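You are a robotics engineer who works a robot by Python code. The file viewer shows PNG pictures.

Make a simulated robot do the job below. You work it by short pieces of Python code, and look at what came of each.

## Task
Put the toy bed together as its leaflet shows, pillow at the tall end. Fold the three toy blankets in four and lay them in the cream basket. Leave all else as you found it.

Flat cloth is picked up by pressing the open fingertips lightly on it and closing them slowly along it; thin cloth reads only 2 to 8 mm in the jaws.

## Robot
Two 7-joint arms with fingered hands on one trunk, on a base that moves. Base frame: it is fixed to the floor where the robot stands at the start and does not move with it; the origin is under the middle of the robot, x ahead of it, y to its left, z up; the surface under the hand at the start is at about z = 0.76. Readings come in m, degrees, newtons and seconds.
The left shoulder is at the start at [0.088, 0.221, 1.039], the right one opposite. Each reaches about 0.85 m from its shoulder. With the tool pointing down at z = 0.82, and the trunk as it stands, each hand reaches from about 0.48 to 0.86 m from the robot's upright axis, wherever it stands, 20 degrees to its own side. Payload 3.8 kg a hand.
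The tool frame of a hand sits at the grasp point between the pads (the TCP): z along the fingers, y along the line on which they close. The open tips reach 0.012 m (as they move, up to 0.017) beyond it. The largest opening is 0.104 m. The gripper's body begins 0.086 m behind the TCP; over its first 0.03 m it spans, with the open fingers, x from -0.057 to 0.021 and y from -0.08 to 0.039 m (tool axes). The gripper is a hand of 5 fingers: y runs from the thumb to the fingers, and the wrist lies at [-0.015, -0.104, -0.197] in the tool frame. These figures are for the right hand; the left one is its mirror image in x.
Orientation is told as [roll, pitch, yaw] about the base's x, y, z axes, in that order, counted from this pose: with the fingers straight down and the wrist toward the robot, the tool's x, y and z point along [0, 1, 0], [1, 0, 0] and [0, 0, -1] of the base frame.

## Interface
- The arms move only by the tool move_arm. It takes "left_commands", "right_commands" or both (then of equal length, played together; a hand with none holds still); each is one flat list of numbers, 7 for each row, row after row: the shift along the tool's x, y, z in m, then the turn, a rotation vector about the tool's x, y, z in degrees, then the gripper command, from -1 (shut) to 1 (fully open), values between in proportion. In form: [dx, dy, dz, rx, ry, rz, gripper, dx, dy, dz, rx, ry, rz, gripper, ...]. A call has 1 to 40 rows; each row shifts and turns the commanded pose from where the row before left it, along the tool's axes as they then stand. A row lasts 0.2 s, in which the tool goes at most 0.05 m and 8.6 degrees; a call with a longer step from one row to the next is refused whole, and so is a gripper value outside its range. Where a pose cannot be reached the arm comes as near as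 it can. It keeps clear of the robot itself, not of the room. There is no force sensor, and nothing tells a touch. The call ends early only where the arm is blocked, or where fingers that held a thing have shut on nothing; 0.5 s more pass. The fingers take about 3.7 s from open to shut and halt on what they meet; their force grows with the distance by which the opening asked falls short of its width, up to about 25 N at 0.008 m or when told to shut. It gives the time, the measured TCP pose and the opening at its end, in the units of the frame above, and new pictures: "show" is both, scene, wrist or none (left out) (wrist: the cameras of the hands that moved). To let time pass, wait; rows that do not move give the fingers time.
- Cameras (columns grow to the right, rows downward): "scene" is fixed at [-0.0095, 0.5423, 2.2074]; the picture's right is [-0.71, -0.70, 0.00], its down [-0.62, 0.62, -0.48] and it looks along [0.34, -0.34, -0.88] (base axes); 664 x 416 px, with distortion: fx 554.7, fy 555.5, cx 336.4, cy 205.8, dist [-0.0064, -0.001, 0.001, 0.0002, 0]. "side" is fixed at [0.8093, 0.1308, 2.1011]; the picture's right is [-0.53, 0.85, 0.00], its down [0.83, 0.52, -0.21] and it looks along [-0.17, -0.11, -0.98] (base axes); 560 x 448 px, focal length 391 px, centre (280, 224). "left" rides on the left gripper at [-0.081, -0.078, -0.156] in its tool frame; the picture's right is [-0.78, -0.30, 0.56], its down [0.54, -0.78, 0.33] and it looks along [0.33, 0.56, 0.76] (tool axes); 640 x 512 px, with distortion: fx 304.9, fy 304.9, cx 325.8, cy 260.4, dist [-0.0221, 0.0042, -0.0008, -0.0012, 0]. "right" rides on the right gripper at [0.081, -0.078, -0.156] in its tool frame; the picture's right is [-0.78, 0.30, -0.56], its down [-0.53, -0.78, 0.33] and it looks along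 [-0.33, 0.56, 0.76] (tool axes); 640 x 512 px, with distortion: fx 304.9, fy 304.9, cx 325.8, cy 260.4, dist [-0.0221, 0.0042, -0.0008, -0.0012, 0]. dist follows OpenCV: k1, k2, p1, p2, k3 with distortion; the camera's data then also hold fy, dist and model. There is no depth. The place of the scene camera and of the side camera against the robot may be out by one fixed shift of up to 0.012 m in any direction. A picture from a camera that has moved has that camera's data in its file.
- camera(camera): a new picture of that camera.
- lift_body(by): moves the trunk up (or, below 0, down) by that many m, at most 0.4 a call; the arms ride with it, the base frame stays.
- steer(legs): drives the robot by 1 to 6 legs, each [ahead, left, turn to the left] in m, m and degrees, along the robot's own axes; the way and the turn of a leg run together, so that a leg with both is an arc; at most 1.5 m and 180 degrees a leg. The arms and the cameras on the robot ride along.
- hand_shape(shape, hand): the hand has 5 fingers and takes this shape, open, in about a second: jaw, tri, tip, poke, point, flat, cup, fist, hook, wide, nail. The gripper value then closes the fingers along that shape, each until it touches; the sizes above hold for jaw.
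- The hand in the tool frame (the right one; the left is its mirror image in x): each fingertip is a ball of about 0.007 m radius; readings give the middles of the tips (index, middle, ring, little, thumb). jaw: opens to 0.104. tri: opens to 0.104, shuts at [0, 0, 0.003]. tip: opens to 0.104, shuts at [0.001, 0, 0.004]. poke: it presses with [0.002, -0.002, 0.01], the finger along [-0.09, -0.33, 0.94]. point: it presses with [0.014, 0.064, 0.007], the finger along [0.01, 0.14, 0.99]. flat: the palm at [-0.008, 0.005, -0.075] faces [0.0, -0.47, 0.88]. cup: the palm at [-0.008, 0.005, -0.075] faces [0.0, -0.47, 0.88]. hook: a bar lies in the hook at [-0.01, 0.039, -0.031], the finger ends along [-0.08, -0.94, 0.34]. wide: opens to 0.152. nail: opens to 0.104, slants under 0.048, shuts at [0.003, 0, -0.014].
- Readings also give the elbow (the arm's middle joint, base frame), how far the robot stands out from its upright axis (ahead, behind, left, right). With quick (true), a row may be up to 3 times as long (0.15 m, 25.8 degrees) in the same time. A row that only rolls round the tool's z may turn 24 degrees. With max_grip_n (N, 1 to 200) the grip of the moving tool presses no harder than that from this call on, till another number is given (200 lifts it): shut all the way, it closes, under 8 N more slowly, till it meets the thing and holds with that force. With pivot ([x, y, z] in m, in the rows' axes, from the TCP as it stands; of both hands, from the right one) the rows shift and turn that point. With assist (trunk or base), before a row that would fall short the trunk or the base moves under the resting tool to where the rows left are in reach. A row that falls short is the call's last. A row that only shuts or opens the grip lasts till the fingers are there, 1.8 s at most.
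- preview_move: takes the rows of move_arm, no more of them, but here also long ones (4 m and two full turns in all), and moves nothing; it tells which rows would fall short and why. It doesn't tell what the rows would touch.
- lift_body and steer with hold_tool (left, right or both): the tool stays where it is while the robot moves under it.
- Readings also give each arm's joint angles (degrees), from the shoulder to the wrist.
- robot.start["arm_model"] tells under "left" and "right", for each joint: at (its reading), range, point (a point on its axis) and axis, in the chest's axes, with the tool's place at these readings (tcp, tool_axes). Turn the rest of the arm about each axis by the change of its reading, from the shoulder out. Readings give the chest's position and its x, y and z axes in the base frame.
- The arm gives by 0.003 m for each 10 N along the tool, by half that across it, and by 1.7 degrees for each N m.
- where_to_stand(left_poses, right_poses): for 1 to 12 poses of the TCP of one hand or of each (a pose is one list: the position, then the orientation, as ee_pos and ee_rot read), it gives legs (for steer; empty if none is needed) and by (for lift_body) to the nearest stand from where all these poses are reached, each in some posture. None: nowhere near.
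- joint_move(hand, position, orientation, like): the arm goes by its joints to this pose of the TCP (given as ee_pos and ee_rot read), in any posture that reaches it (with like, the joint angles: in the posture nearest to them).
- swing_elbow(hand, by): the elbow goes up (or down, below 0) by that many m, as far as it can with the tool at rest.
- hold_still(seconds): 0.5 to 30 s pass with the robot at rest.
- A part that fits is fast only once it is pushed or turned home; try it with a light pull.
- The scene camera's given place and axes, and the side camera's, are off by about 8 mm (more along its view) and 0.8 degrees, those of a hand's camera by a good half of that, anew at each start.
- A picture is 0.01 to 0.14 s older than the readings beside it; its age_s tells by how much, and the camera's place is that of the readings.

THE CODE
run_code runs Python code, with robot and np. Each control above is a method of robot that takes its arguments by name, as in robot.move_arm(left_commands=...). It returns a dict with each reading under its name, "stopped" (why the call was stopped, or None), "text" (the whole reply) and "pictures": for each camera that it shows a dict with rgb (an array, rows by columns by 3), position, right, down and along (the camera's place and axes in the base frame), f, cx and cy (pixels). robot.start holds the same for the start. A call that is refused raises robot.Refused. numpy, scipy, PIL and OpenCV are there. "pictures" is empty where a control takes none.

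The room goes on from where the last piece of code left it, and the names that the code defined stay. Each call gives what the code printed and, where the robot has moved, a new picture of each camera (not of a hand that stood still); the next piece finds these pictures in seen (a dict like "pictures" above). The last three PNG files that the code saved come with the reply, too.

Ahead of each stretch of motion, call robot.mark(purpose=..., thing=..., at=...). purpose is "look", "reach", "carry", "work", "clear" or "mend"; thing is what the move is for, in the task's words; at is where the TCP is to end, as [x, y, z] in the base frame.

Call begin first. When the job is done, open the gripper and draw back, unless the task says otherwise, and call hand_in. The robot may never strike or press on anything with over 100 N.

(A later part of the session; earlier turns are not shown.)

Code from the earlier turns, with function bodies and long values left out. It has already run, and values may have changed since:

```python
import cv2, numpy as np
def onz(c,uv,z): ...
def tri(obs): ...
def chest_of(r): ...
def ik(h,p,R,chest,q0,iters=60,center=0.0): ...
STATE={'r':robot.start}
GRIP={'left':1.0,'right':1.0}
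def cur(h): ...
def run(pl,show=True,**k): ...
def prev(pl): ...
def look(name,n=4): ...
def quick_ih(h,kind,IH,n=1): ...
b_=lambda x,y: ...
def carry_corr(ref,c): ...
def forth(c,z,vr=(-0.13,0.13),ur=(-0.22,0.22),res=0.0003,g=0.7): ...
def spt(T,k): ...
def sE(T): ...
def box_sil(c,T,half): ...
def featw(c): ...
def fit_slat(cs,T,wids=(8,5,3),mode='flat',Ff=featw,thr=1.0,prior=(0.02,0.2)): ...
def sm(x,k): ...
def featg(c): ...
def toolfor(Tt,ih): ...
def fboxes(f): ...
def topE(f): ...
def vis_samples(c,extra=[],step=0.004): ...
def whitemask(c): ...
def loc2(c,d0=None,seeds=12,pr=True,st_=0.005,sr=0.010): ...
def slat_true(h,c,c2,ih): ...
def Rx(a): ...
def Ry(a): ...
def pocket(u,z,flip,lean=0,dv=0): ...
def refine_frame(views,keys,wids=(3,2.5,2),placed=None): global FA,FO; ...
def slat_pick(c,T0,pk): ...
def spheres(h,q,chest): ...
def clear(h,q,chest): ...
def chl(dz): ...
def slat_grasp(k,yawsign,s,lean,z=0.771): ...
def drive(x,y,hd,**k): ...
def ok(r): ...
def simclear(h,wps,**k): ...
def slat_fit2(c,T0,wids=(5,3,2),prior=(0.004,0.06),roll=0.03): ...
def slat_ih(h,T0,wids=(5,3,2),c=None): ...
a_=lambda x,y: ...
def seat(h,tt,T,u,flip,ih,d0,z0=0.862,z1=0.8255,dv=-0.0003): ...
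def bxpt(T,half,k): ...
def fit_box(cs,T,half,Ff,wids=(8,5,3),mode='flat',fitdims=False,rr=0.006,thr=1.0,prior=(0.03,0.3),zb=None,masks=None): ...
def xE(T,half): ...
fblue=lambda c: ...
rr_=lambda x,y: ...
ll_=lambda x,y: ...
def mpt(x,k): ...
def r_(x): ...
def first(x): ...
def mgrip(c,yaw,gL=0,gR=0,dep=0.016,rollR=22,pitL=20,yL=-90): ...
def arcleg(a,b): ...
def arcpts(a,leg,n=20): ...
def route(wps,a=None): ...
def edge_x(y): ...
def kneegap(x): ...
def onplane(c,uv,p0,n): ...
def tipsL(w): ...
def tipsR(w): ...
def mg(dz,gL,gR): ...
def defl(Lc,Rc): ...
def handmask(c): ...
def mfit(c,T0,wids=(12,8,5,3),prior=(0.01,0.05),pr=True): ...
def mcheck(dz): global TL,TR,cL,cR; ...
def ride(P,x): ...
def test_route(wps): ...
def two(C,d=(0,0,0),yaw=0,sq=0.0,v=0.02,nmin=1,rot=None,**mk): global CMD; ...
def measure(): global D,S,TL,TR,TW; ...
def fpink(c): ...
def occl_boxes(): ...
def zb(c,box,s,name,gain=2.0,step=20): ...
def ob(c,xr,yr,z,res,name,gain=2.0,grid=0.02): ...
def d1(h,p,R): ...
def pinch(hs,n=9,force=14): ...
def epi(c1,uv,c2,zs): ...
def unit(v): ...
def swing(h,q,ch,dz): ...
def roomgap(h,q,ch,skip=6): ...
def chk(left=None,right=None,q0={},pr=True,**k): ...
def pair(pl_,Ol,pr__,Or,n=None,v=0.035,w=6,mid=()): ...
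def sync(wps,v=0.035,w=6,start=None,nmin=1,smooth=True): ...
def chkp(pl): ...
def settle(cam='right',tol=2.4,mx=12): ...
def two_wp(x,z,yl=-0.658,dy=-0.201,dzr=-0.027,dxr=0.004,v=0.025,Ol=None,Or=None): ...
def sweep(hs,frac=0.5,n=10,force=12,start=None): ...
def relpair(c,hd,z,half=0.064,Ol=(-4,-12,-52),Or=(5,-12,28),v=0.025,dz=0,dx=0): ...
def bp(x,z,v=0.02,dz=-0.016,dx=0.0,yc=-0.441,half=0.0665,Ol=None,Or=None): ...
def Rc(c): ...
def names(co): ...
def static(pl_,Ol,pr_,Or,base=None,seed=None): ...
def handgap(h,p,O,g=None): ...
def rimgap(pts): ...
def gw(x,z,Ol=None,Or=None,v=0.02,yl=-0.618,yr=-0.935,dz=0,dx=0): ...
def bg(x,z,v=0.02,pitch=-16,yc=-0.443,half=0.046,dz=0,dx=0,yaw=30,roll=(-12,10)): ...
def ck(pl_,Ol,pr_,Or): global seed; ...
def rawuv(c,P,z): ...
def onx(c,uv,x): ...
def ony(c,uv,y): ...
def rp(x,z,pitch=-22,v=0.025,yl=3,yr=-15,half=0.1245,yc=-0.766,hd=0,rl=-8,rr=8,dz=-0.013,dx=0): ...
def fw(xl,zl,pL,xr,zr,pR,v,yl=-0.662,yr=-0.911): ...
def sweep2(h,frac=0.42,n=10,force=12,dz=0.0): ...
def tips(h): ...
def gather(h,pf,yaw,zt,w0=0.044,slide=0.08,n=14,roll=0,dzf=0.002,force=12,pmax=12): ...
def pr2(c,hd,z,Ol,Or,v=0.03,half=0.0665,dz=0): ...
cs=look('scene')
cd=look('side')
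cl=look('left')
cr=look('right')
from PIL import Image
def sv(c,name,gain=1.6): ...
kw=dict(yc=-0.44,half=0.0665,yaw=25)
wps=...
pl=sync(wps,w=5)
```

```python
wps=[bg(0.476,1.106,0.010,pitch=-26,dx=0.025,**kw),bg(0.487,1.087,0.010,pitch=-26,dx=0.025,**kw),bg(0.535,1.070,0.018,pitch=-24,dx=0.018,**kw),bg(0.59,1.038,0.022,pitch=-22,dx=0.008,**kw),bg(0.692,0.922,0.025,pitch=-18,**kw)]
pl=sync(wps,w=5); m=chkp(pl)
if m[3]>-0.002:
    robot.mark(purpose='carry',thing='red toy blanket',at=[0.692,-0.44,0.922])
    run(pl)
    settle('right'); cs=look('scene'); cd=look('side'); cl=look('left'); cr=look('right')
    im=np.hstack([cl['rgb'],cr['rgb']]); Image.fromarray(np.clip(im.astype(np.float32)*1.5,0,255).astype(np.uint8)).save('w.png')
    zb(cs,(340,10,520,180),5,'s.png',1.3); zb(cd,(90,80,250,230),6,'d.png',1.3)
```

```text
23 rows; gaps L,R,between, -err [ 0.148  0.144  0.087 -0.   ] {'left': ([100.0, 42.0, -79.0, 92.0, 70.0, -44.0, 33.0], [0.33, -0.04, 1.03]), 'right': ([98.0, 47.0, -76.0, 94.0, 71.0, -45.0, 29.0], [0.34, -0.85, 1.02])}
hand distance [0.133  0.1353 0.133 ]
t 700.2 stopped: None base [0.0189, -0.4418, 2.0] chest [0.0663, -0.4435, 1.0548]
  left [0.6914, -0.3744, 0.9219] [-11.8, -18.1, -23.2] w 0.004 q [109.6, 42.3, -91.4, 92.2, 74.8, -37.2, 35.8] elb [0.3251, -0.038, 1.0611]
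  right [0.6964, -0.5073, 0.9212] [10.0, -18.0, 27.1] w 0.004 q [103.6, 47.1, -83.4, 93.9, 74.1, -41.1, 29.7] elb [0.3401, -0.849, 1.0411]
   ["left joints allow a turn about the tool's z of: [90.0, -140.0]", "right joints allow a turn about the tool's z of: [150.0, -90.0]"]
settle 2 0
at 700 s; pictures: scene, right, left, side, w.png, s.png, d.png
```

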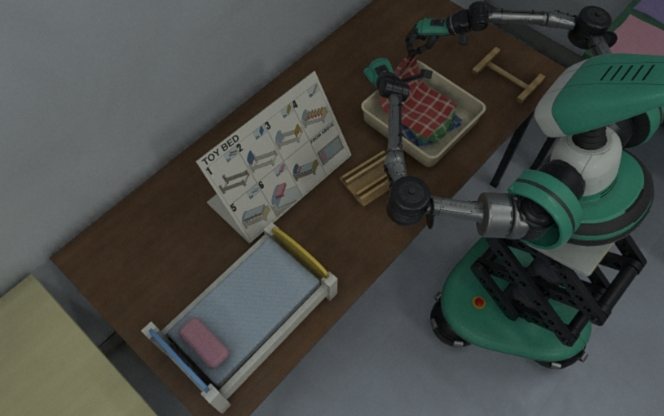

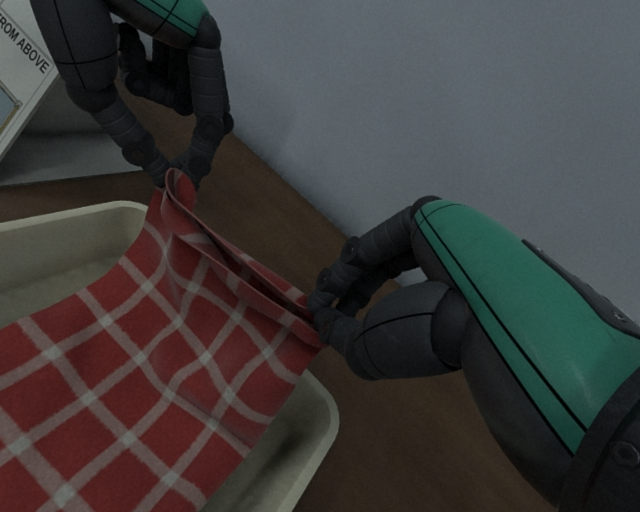

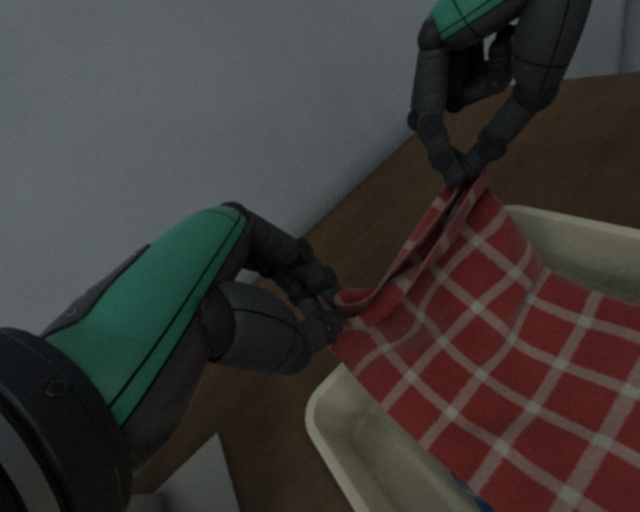

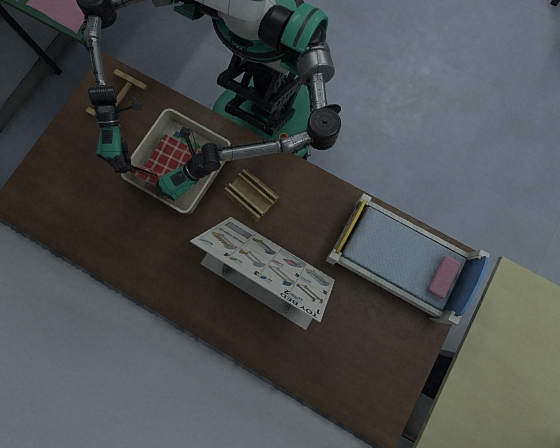

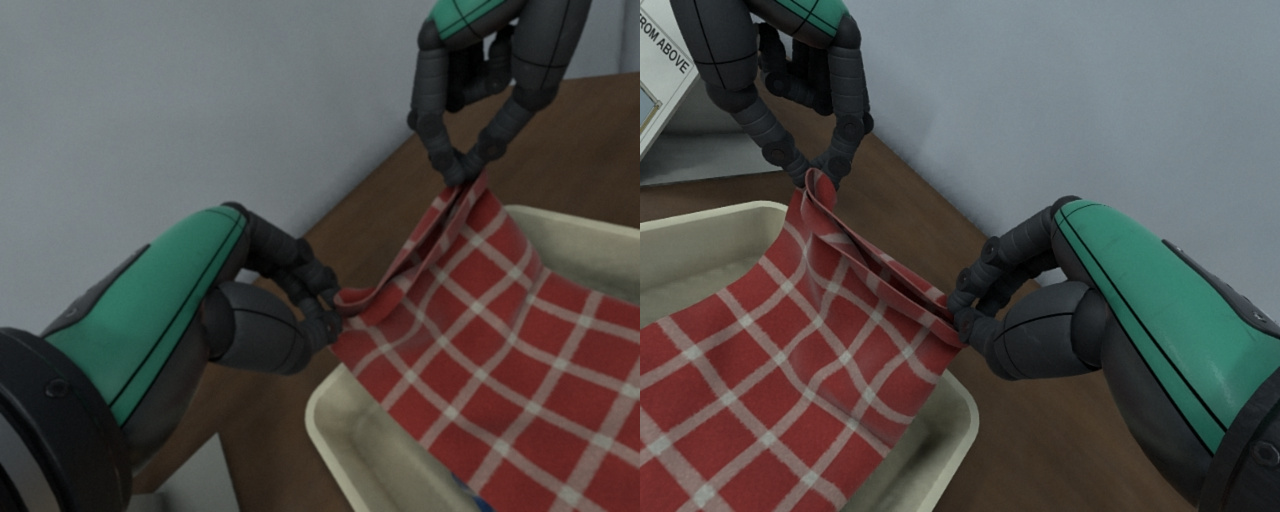

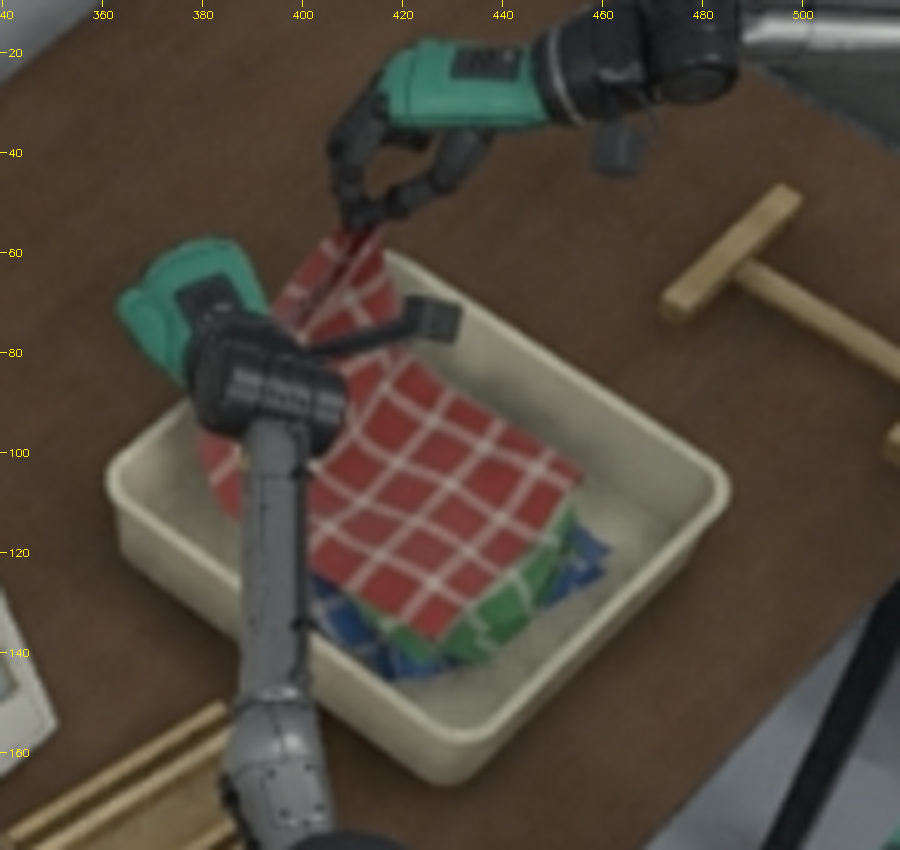

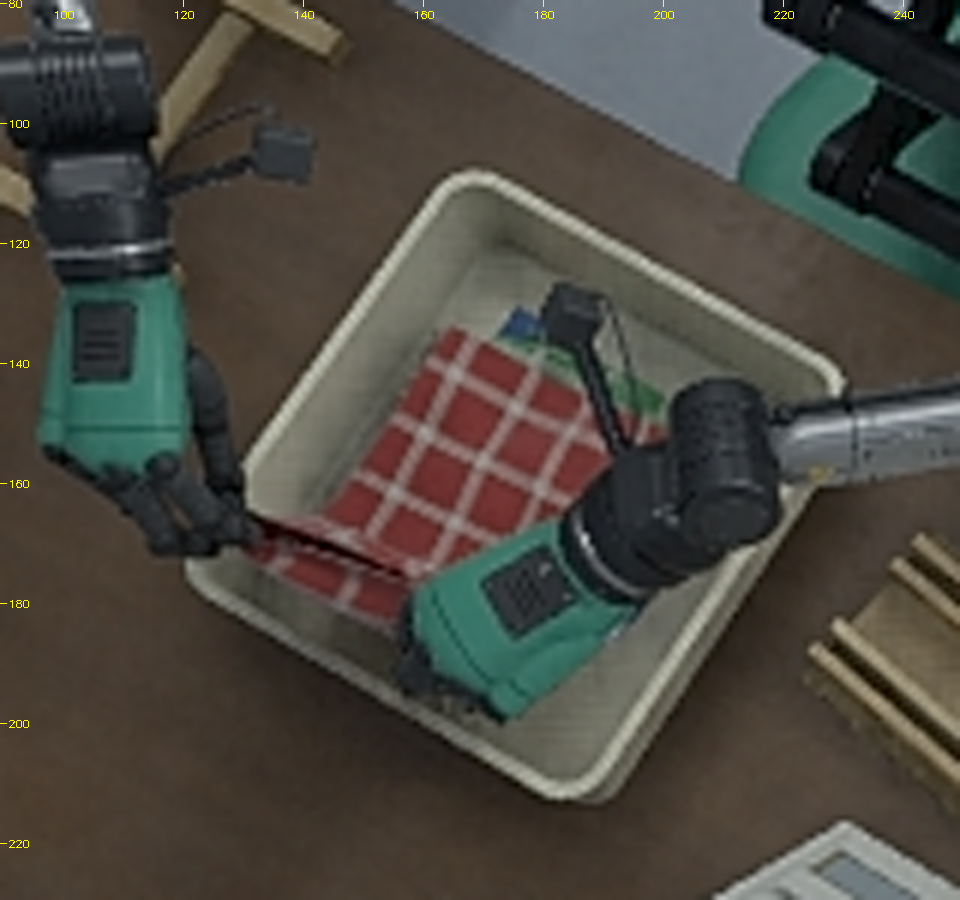

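```python
print('right corner',tri([(cs,(456,104)),(cd,(165,133.5))]))
for z in (0.80,0.81,0.82): print(z,'L',onz(cs,(426.5,138),z).round(3),'R',onz(cs,(456,104),z).round(3),onz(cd,(165,133.5),z).round(3), 'Ledge',onz(cd,(201,151),z).round(3))
ob(cs,(0.42,0.74),(-0.60,-0.28),0.81,0.0004,'o.png',1.3)
```

```text
right corner (array([ 0.51964719, -0.53642355,  0.80901282]), [[0.1, -0.1], [0.1, 0.2]])
0.8 L [ 0.503 -0.374  0.8  ] R [ 0.523 -0.543  0.8  ] [ 0.517 -0.542  0.8  ] Ledge [ 0.503 -0.395  0.8  ]
0.81 L [ 0.499 -0.367  0.81 ] R [ 0.519 -0.535  0.81 ] [ 0.52  -0.537  0.81 ] Ledge [ 0.506 -0.391  0.81 ]
0.82 L [ 0.496 -0.361  0.82 ] R [ 0.516 -0.527  0.82 ] [ 0.522 -0.531  0.82 ] Ledge [ 0.508 -0.387  0.82 ]
at 700 s; pictures: o.png
```

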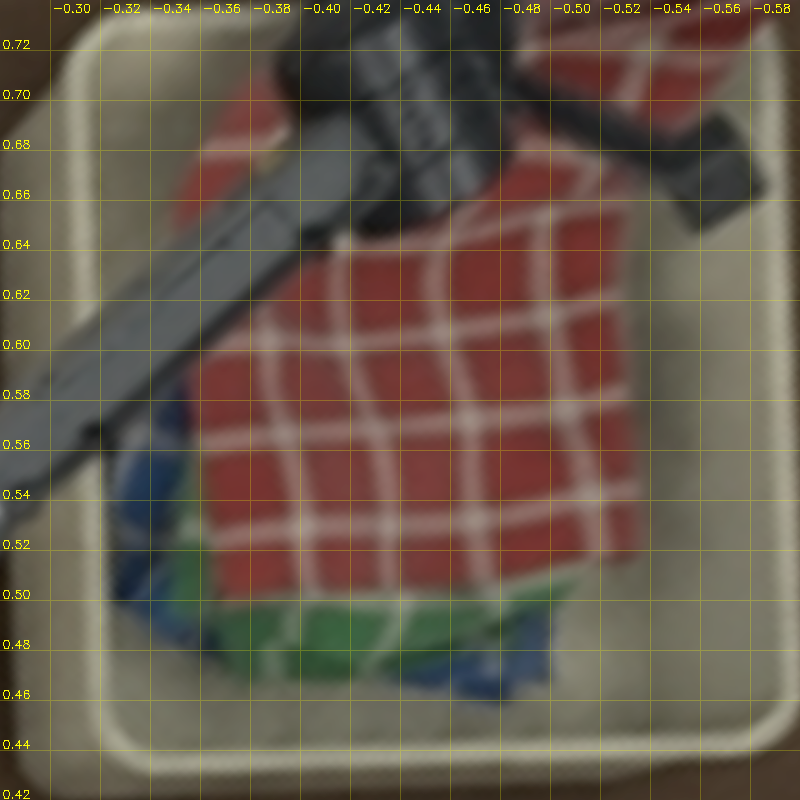

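```python
k2=dict(half=0.0665,yaw=25)
wps=[bg(0.645,0.933,0.018,pitch=-17,yc=-0.442,dx=-0.004,**k2),bg(0.575,0.892,0.02,pitch=-16,yc=-0.447,dx=-0.008,**k2),bg(0.521,0.850,0.015,pitch=-14,yc=-0.452,dx=-0.010,**k2),bg(0.522,0.834,0.008,pitch=-14,yc=-0.452,dx=-0.010,**k2)]
pl=sync(wps,w=5); m=chkp(pl)
g={h:min(rimgap(handgap(h,p,O)) for p,O,g in pl[h]) for h in pl}; print(g)
if m[3]>-0.002 and min(g.values())>0.015:
    robot.mark(purpose='work',thing='red toy blanket, second fold',at=[0.522,-0.452,0.834])
    run(pl)
    settle('right'); cs=look('scene'); cd=look('side'); cl=look('left'); cr=look('right')
    im=np.hstack([cl['rgb'],cr['rgb']]); Image.fromarray(np.clip(im.astype(np.float32)*1.5,0,255).astype(np.uint8)).save('w.png')
    zb(cs,(340,10,520,180),5,'s.png',1.3); zb(cd,(90,80,250,230),6,'d.png',1.3)
```

```text
15 rows; gaps L,R,between, -err [ 0.087  0.089  0.085 -0.   ] {'left': ([93.0, 59.0, -87.0, 131.0, 43.0, -48.0, 64.0], [0.26, 0.02, 1.01]), 'right': ([89.0, 67.0, -82.0, 131.0, 48.0, -45.0, 55.0], [0.26, -0.92, 1.01])}
hand distance [0.133  0.1334 0.1334]
{'left': np.float64(0.040121321558470494), 'right': np.float64(0.03415850018142651)}
t 703.7 stopped: None base [0.0189, -0.4418, 2.0] chest [0.0669, -0.4439, 1.0535]
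  left [0.5139, -0.3861, 0.834] [-12.4, -13.9, -22.9] w 0.004 q [102.3, 59.2, -96.4, 131.1, 43.0, -45.1, 68.8] elb [0.2629, 0.021, 1.03]
  right [0.529, -0.5178, 0.834] [10.3, -14.1, 26.9] w 0.004 q [94.1, 67.4, -87.3, 131.1, 48.3, -43.6, 56.5] elb [0.2589, -0.9162, 1.0171]
   ["left joints allow a turn about the tool's z of: [20.0, -120.0]", "right joints allow a turn about the tool's z of: [120.0, -20.0]"]
settle 0 0
at 704 s; pictures: scene, right, left, side, w.png, s.png, d.png
```

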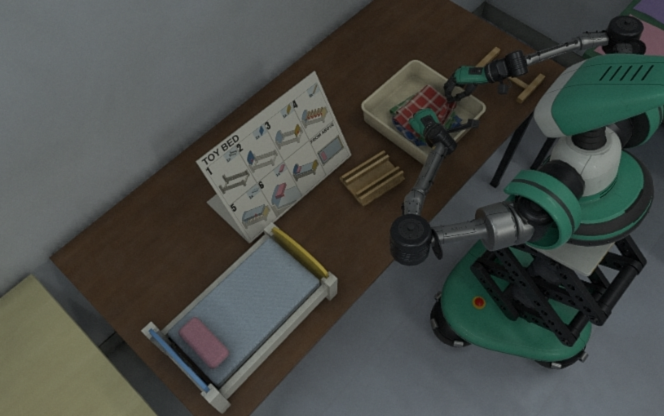

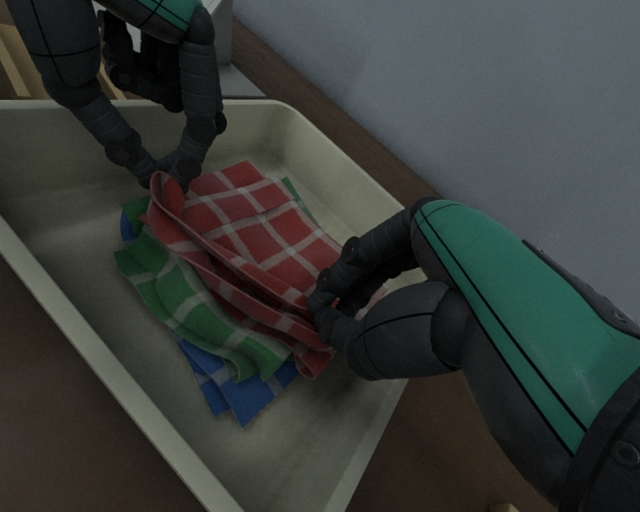

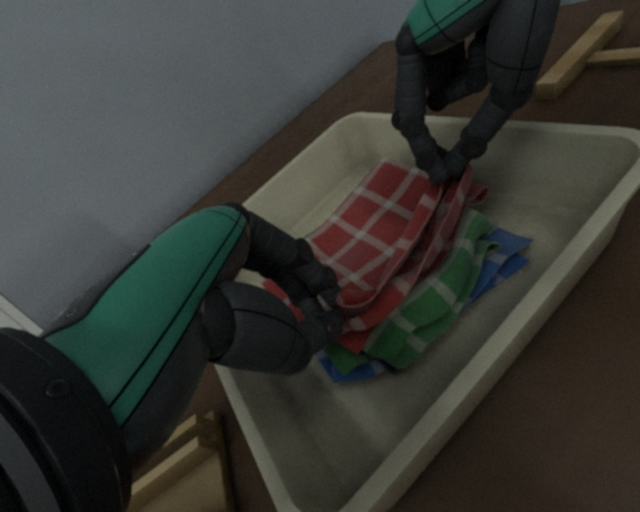

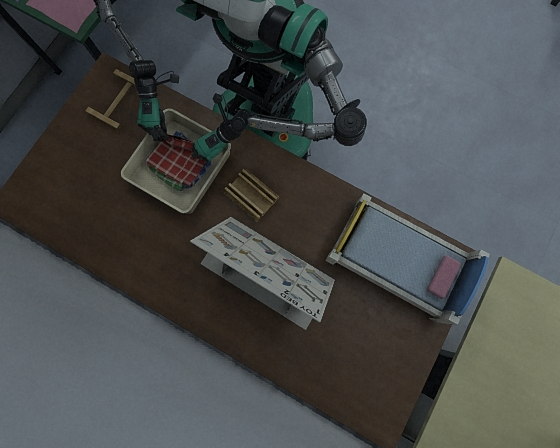

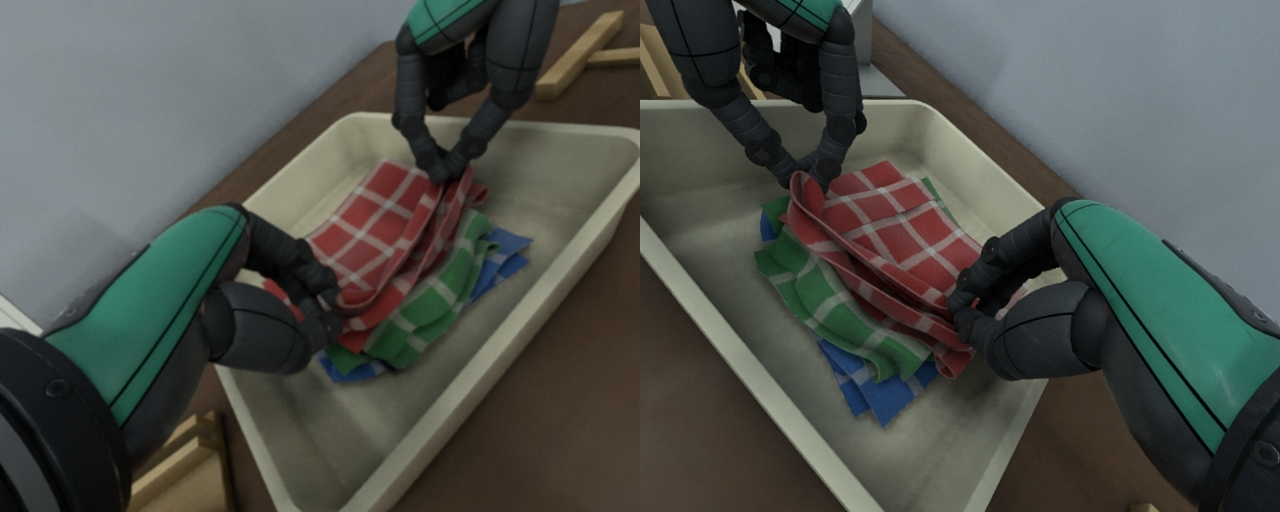

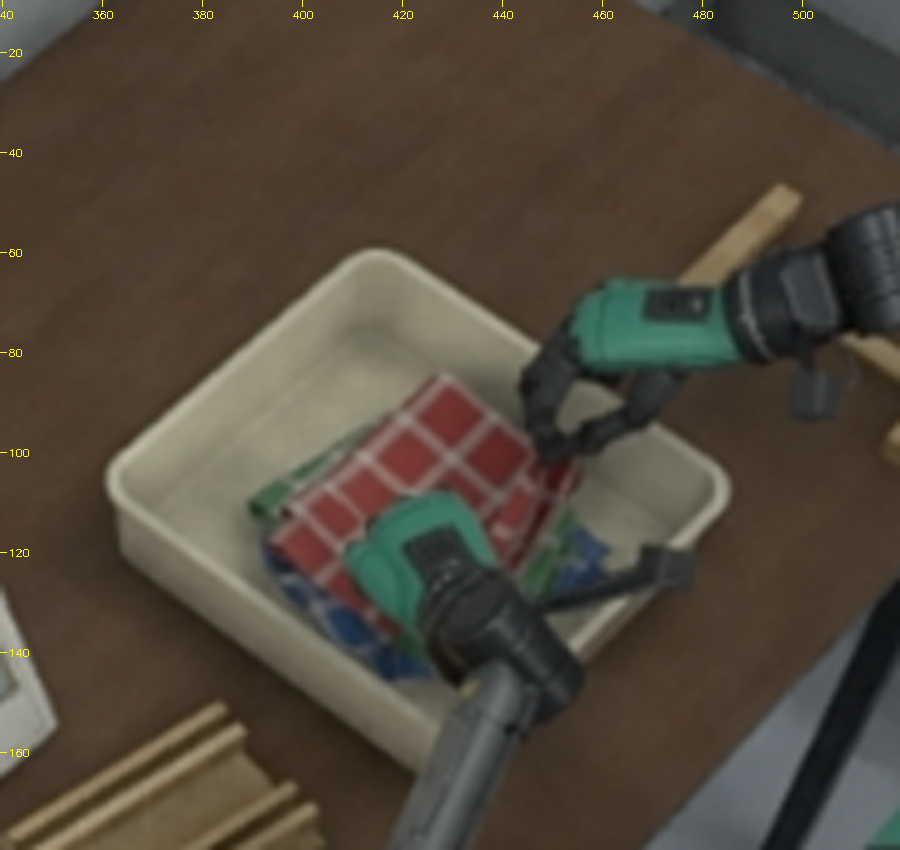

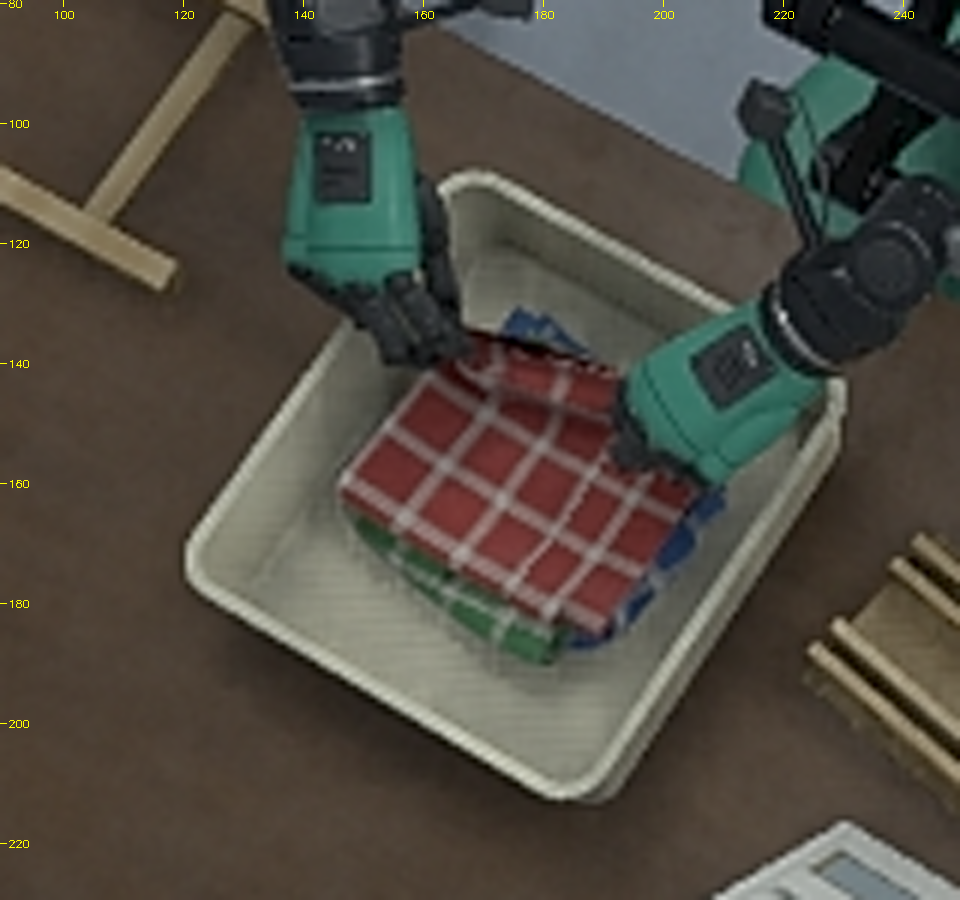

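```python
zb(cl,(240,140,540,400),3.5,'l.png',1.8); zb(cr,(100,140,400,440),3.5,'r.png',1.8)
ob(cd,(0.44,0.72),(-0.58,-0.30),0.82,0.00035,'o.png',1.3)
```

```text
at 704 s; pictures: l.png, r.png, o.png
```

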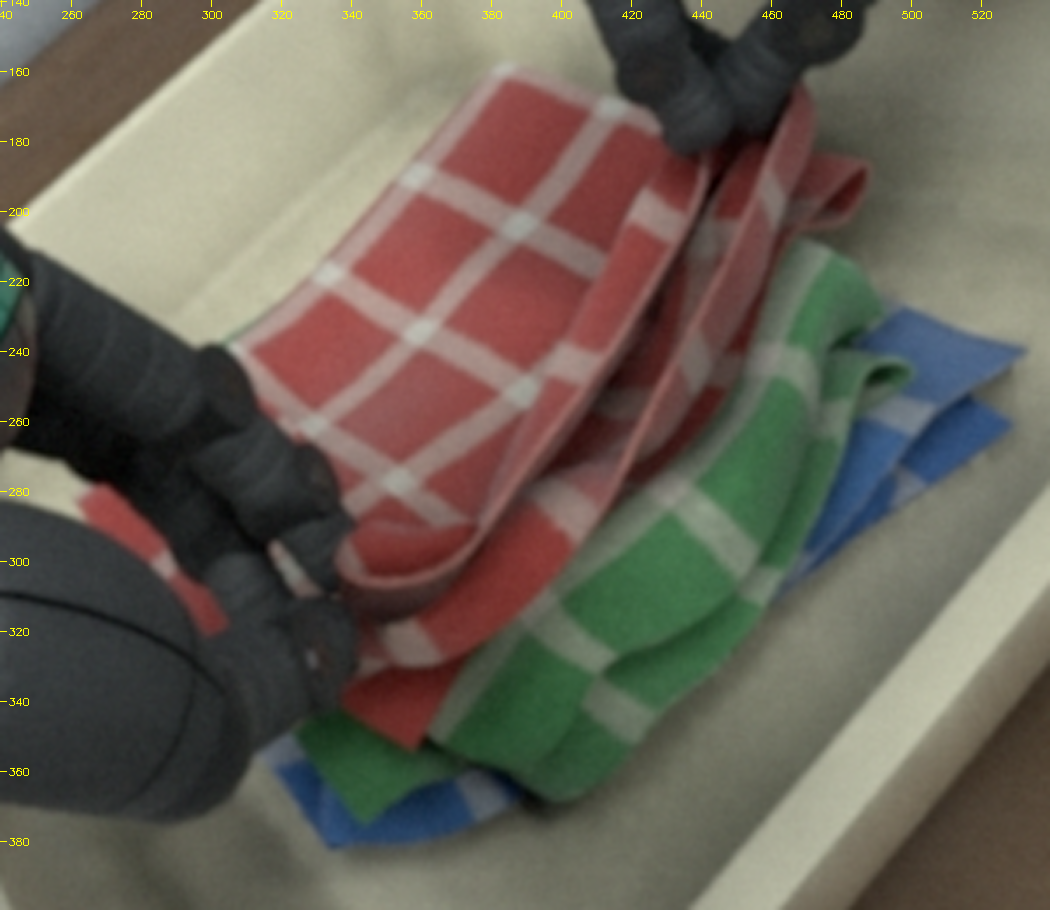

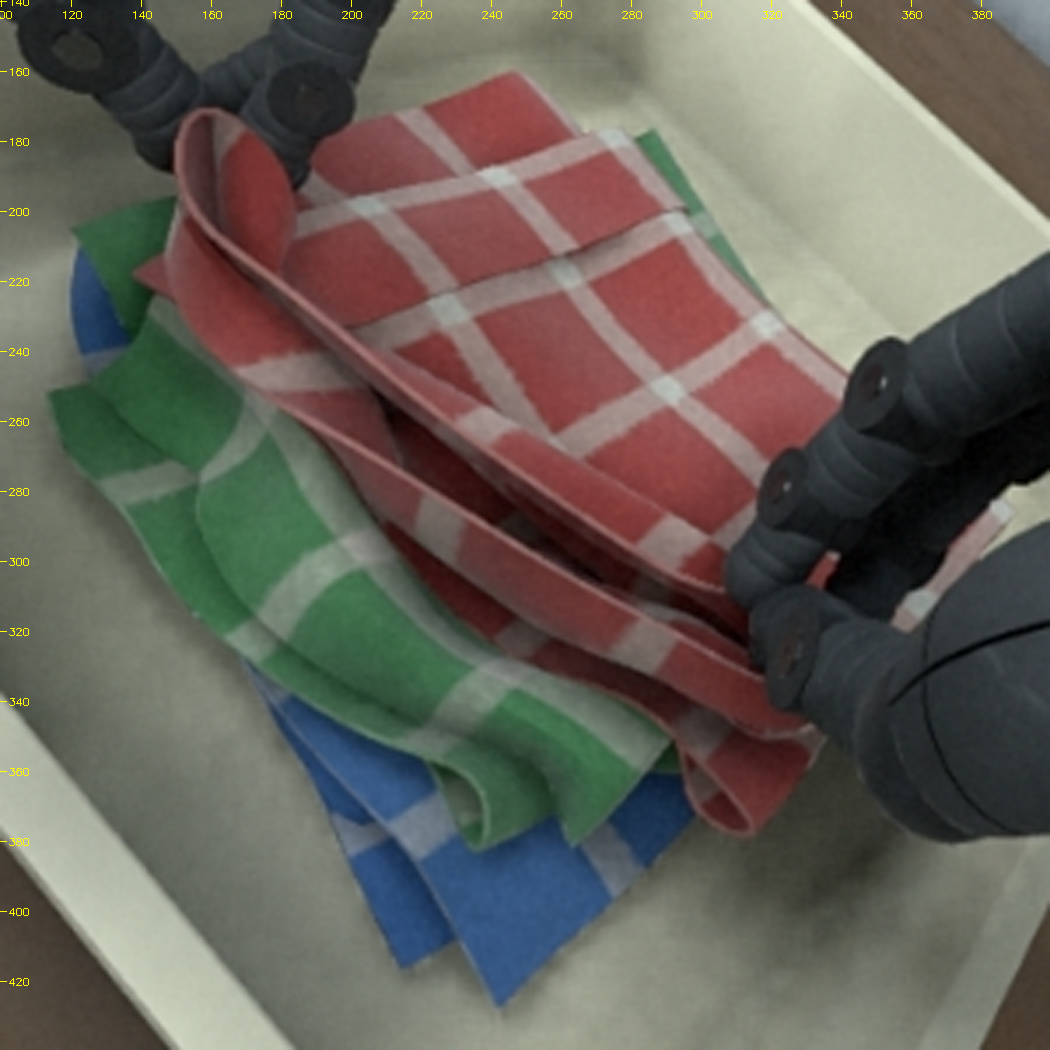

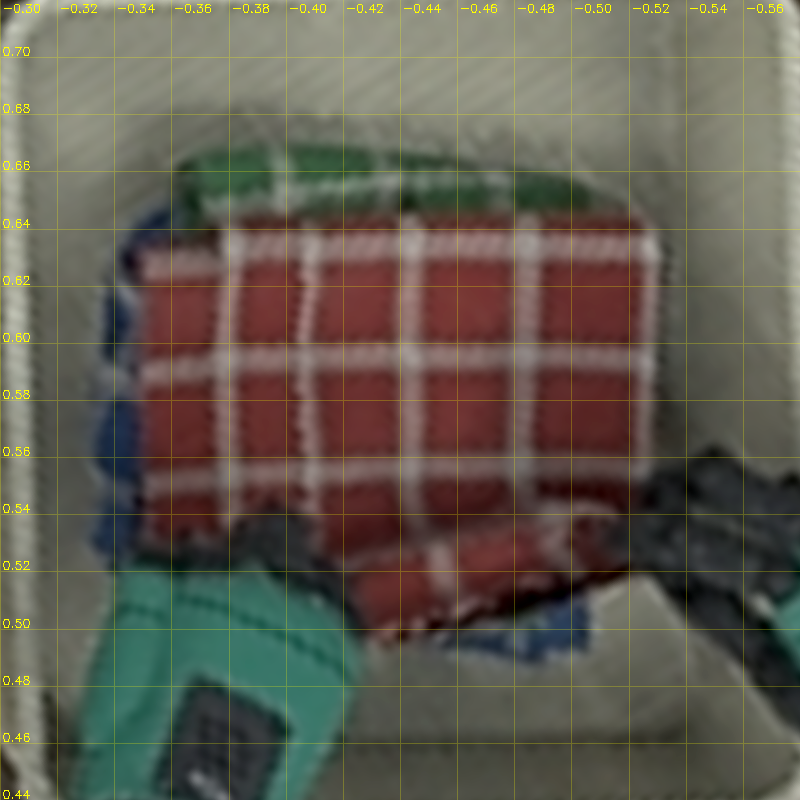

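```python
def hang(x,z,yc,Ol,Or,v=0.02,dx=0,dz=0,half=0.0665): return bp(x,z,v,dz,dx,yc,half,Ol,Or)
for Ol,Or in [((-12,-26,-25),(10,-26,25)),((-25,-26,0),(15,-26,35)),((-30,-24,15),(20,-26,40)),((-35,-22,30),(25,-26,45)),((-40,-20,45),(30,-26,45))]:
    print(Ol,Or)
    pl=sync([hang(0.55,0.93,-0.448,(-12,-18,-22),(10,-18,27),0.025),hang(0.52,1.12,-0.425,Ol,Or,0.025)],w=5); chkp(pl)
    Rm=pl['left'][-1][1]; print('  closing axis',Rm[:,1].round(2),'az',np.degrees(np.arctan2(Rm[1,1],Rm[0,1])).round(0))
```

```text
(-12, -26, -25) (10, -26, 25)
13 rows; gaps L,R,between, -err [ 0.087  0.089  0.085 -0.   ] {'left': ([121.0, 61.0, -68.0, 124.0, 82.0, -60.0, 49.0], [0.24, 0.03, 1.1]), 'right': ([118.0, 58.0, -64.0, 124.0, 79.0, -64.0, 50.0], [0.29, -0.89, 1.09])}
hand distance [0.1326 0.1335 0.133 ]
  closing axis [ 0.83 -0.35  0.44] az -23.0
(-25, -26, 0) (15, -26, 35)
13 rows; gaps L,R,between, -err [ 0.087  0.089  0.085 -0.   ] {'left': ([121.0, 59.0, -68.0, 131.0, 66.0, -71.0, 81.0], [0.25, 0.02, 1.1]), 'right': ([114.0, 61.0, -63.0, 119.0, 94.0, -55.0, 32.0], [0.28, -0.9, 1.08])}
hand distance [0.1326 0.1335 0.133 ]
  closing axis [0.9  0.03 0.44] az 2.0
(-30, -24, 15) (20, -26, 40)
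13 rows; gaps L,R,between, -err [ 0.087  0.089  0.085 -0.   ] {'left': ([124.0, 54.0, -69.0, 132.0, 59.0, -84.0, 98.0], [0.27, 0.0, 1.11]), 'right': ([110.0, 61.0, -61.0, 114.0, 106.0, -53.0, 21.0], [0.28, -0.9, 1.07])}
hand distance [0.1326 0.1335 0.133 ]
  closing axis [0.87 0.27 0.41] az 17.0
(-35, -22, 30) (25, -26, 45)
15 rows; gaps L,R,between, -err [ 0.087  0.089  0.085 -0.   ] {'left': ([128.0, 47.0, -73.0, 132.0, 56.0, -96.0, 113.0], [0.29, -0.02, 1.13]), 'right': ([105.0, 59.0, -57.0, 109.0, 116.0, -55.0, 10.0], [0.29, -0.89, 1.06])}
hand distance [0.1326 0.1336 0.133 ]
  closing axis [0.79 0.49 0.37] az 32.0
(-40, -20, 45) (30, -26, 45)
18 rows; gaps L,R,between, -err [ 0.087  0.089  0.085 -0.   ] {'left': ([136.0, 41.0, -82.0, 130.0, 57.0, -105.0, 130.0], [0.3, -0.05, 1.17]), 'right': ([100.0, 57.0, -53.0, 107.0, 120.0, -56.0, 8.0], [0.3, -0.89, 1.05])}
hand distance [0.1326 0.1338 0.133 ]
  closing axis [0.64 0.69 0.34] az 47.0
at 704 s; pictures: none, as the robot has not moved
```

```python
print(cur('left')[0],cur('right')[0],GRIP)
am=robot.start['arm_model']['left']
try: print([j['range'] for j in am['joints']])
except Exception as e: print(am)
def between(pl,i=-1):
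    ch=chest_of(STATE['r']); Q={h:np.array(STATE['r'][h+'_joint angles']) for h in('left','right')}; out=[]
    for k in range(len(pl['left'])):
        for h in pl: Q[h],e1,ea,pts=ik(h,pl[h][k][0],pl[h][k][1],ch,Q[h],25,0.05)
        A,ra=spheres('left',Q['left'],ch); B,rb=spheres('right',Q['right'],ch)
        out.append(round((np.linalg.norm(A[:,None]-B[None],axis=2)-ra[:,None]-rb[None]).min(),3))
    return out
for Ol,Or in [((-30,-24,15),(20,-26,40)),((-30,-22,28),(22,-26,42))]:
    pl=sync([hang(0.55,0.93,-0.448,(-12,-18,-22),(10,-18,27),0.025),hang(0.54,1.125,-0.425,Ol,Or,0.02)],w=5); chkp(pl); prev(pl); print(between(pl))
```

```text
[ 0.5139 -0.3861  0.834 ] [ 0.529  -0.5178  0.834 ] {'left': -1, 'right': -1}
{'at': [109.22, 47.52, -65.49, 116.58, 69.63, -97.85, 62.63], 'range': [[-66.0, 170.0], [-23.0, 147.0], [-147.0, 147.0], [2.0, 144.0], [-164.0, 164.0], [-115.0, 115.0], [-172.0, 172.0]], 'point': [[0.0396, 0.1521, 0.0002], [0.0396, 0.2211, 0.0002], [0.0955, 0.2857, 0.0197], [0.2405, 0.4183, 0.0833], [0.2806, 0.3374, 0.1444], [0.3161, 0.1412, 0.2444], [0.36, 0.1408, 0.2113]], 'axis': [[0.0, -1.0, 0.0], [-0.3295, 0.0, 0.9441], [-0.6377, -0.7375, -0.2225], [0.5887, -0.2802, -0.7582], [-0.159, 0.8795, -0.4485], [-0.5381, -0.4581, -0.7075], [-0.7983, 0.0075, 0.6022]], 'slides': [False, False, False, False, False, False, False], 'tcp': [0.4707, 0.1246, 0.0835], 'tool_axes': [[0.0071, 1.0, -0.003], [0.9614, -0.006, 0.2751], [0.2751, -0.0049, -0.9614]]}
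15 rows; gaps L,R,between, -err [ 0.087  0.089  0.085 -0.   ] {'left': ([123.0, 52.0, -70.0, 128.0, 58.0, -82.0, 96.0], [0.28, -0.0, 1.11]), 'right': ([110.0, 58.0, -61.0, 110.0, 106.0, -54.0, 18.0], [0.3, -0.89, 1.07])}
hand distance [0.1326 0.1336 0.133 ]
15 rows: ['every row is in reach']
[np.float64(0.085), np.float64(0.085), np.float64(0.086), np.float64(0.086), np.float64(0.087), np.float64(0.088), np.float64(0.091), np.float64(0.094), np.float64(0.096), np.float64(0.099), np.float64(0.101), np.float64(0.103), np.float64(0.105), np.float64(0.107), np.float64(0.109), np.float64(0.11)]
15 rows; gaps L,R,between, -err [ 0.087  0.089  0.085 -0.   ] {'left': ([129.0, 45.0, -75.0, 126.0, 57.0, -95.0, 108.0], [0.3, -0.03, 1.14]), 'right': ([108.0, 57.0, -59.0, 107.0, 110.0, -55.0, 14.0], [0.3, -0.89, 1.07])}
hand distance [0.1326 0.1336 0.133 ]
15 rows: ['every row is in reach']
[np.float64(0.085), np.float64(0.085), np.float64(0.086), np.float64(0.086), np.float64(0.087), np.float64(0.089), np.float64(0.092), np.float64(0.095), np.float64(0.098), np.float64(0.101), np.float64(0.103), np.float64(0.106), np.float64(0.108), np.float64(0.108), np.float64(0.105), np.float64(0.104)]
at 704 s; pictures: scene, side
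```

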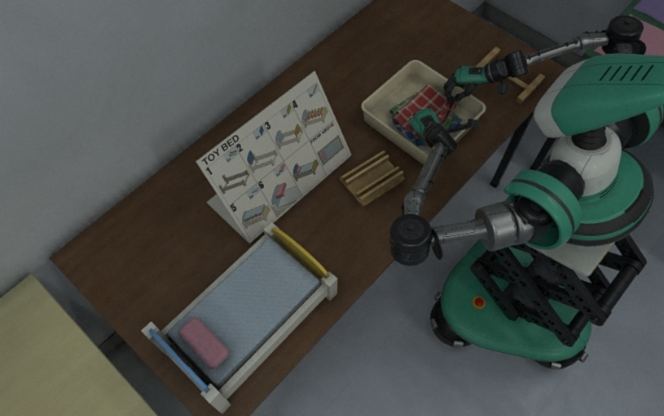

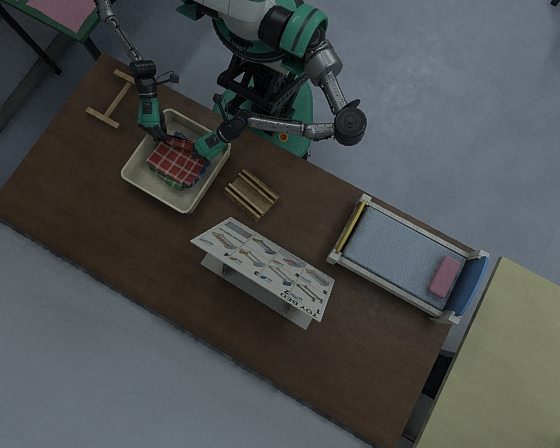

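```python
for Ol,Or in [((-15,-20,35),(15,-22,30)),((-20,-20,35),(18,-22,30)),((-22,-20,42),(20,-22,35)),((-25,-18,50),(20,-22,40))]:
    pl=sync([hang(0.55,0.93,-0.448,(-12,-17,-15),(10,-17,27),0.025),hang(0.53,1.115,-0.425,Ol,Or,0.02)],w=5); chkp(pl); prev(pl); print(Ol,Or,float(between(pl)[-1]))
```

```text
15 rows; gaps L,R,between, -err [ 0.087  0.089  0.029 -0.   ] {'left': ([146.0, 32.0, -90.0, 115.0, 71.0, -105.0, 111.0], [0.29, -0.08, 1.21]), 'right': ([115.0, 58.0, -64.0, 117.0, 90.0, -61.0, 39.0], [0.29, -0.89, 1.09])}
hand distance [0.1326 0.1336 0.133 ]
15 rows: ['every row is in reach']
(-15, -20, 35) (15, -22, 30) 0.03
15 rows; gaps L,R,between, -err [ 0.087  0.089  0.04  -0.   ] {'left': ([142.0, 35.0, -87.0, 119.0, 67.0, -104.0, 113.0], [0.3, -0.07, 1.2]), 'right': ([114.0, 59.0, -63.0, 116.0, 93.0, -59.0, 38.0], [0.29, -0.89, 1.08])}
hand distance [0.1326 0.1336 0.133 ]
15 rows: ['every row is in reach']
(-20, -20, 35) (18, -22, 30) 0.04
17 rows; gaps L,R,between, -err [ 0.087  0.089  0.049 -0.   ] {'left': ([146.0, 32.0, -91.0, 117.0, 70.0, -106.0, 120.0], [0.29, -0.08, 1.21]), 'right': ([112.0, 58.0, -61.0, 113.0, 100.0, -58.0, 29.0], [0.29, -0.89, 1.08])}
hand distance [0.1326 0.1337 0.133 ]
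17 rows: ['every row is in reach']
(-22, -20, 42) (20, -22, 35) 0.05
18 rows; gaps L,R,between, -err [ 0.087  0.089  0.056 -0.   ] {'left': ([150.0, 29.0, -95.0, 115.0, 74.0, -108.0, 129.0], [0.29, -0.1, 1.23]), 'right': ([110.0, 57.0, -60.0, 110.0, 106.0, -58.0, 21.0], [0.3, -0.89, 1.07])}
hand distance [0.1326 0.1338 0.133 ]
18 rows: ['every row is in reach']
(-25, -18, 50) (20, -22, 40) 0.06
at 704 s; pictures: scene, side
```

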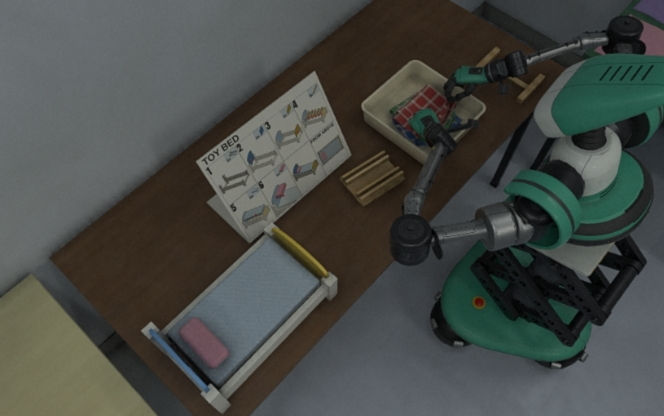

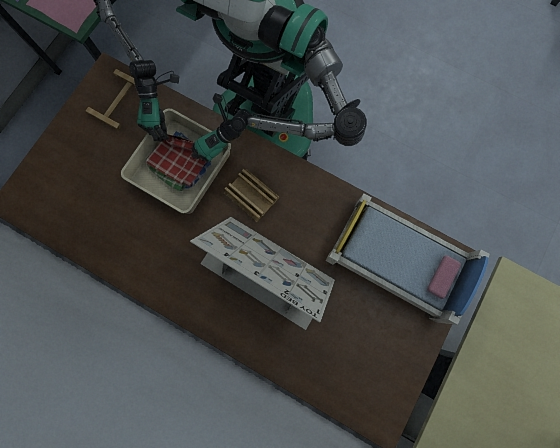

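```python
OlH,OrH=(-25,-22,35),(20,-22,35)
pl=sync([hang(0.55,0.93,-0.448,(-13,-17,-13),(11,-17,27),0.022,dx=-0.004,half=0.066),hang(0.548,1.04,-0.44,(-20,-20,15),(16,-20,32),0.02,half=0.0655),hang(0.515,1.118,-0.425,OlH,OrH,0.014,half=0.065)],w=5); m=chkp(pl)
if m[3]>-0.002 and m[2]>0.04:
    robot.mark(purpose='mend',thing='red toy blanket, turned-over hem',at=[0.515,-0.425,1.118])
    run(pl)
    settle('right'); cs=look('scene'); cd=look('side'); cl=look('left'); cr=look('right')
    im=np.hstack([cl['rgb'],cr['rgb']]); Image.fromarray(np.clip(im.astype(np.float32)*1.5,0,255).astype(np.uint8)).save('w.png')
    zb(cs,(360,10,520,170),6,'s.png',1.3); zb(cd,(110,70,240,200),7,'d.png',1.3)
```

```text
18 rows; gaps L,R,between, -err [ 0.087  0.089  0.056 -0.   ] {'left': ([142.0, 39.0, -86.0, 125.0, 65.0, -103.0, 117.0], [0.29, -0.06, 1.19]), 'right': ([112.0, 60.0, -61.0, 116.0, 100.0, -58.0, 31.0], [0.29, -0.9, 1.08])}
hand distance [0.13   0.1326 0.13  ]
t 707.8 stopped: None base [0.0189, -0.4418, 2.0] chest [0.067, -0.444, 1.0532]
  left [0.5123, -0.3613, 1.1181] [-24.9, -22.2, 37.2] w 0.0029 q [138.3, 37.6, -81.7, 124.9, 63.1, -106.4, 115.9] elb [0.2991, -0.0589, 1.1811]
  right [0.5179, -0.489, 1.1177] [19.8, -21.7, 37.0] w 0.004 q [118.3, 60.6, -67.6, 115.6, 102.7, -55.6, 30.4] elb [0.282, -0.8978, 1.0901]
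   ["left joints allow a turn about the tool's z of: [270.0, -70.0]", "right joints allow a turn about the tool's z of: [170.0, -170.0]"]
settle 11 6
at 709 s; pictures: scene, right, left, side, w.png, s.png, d.png
```

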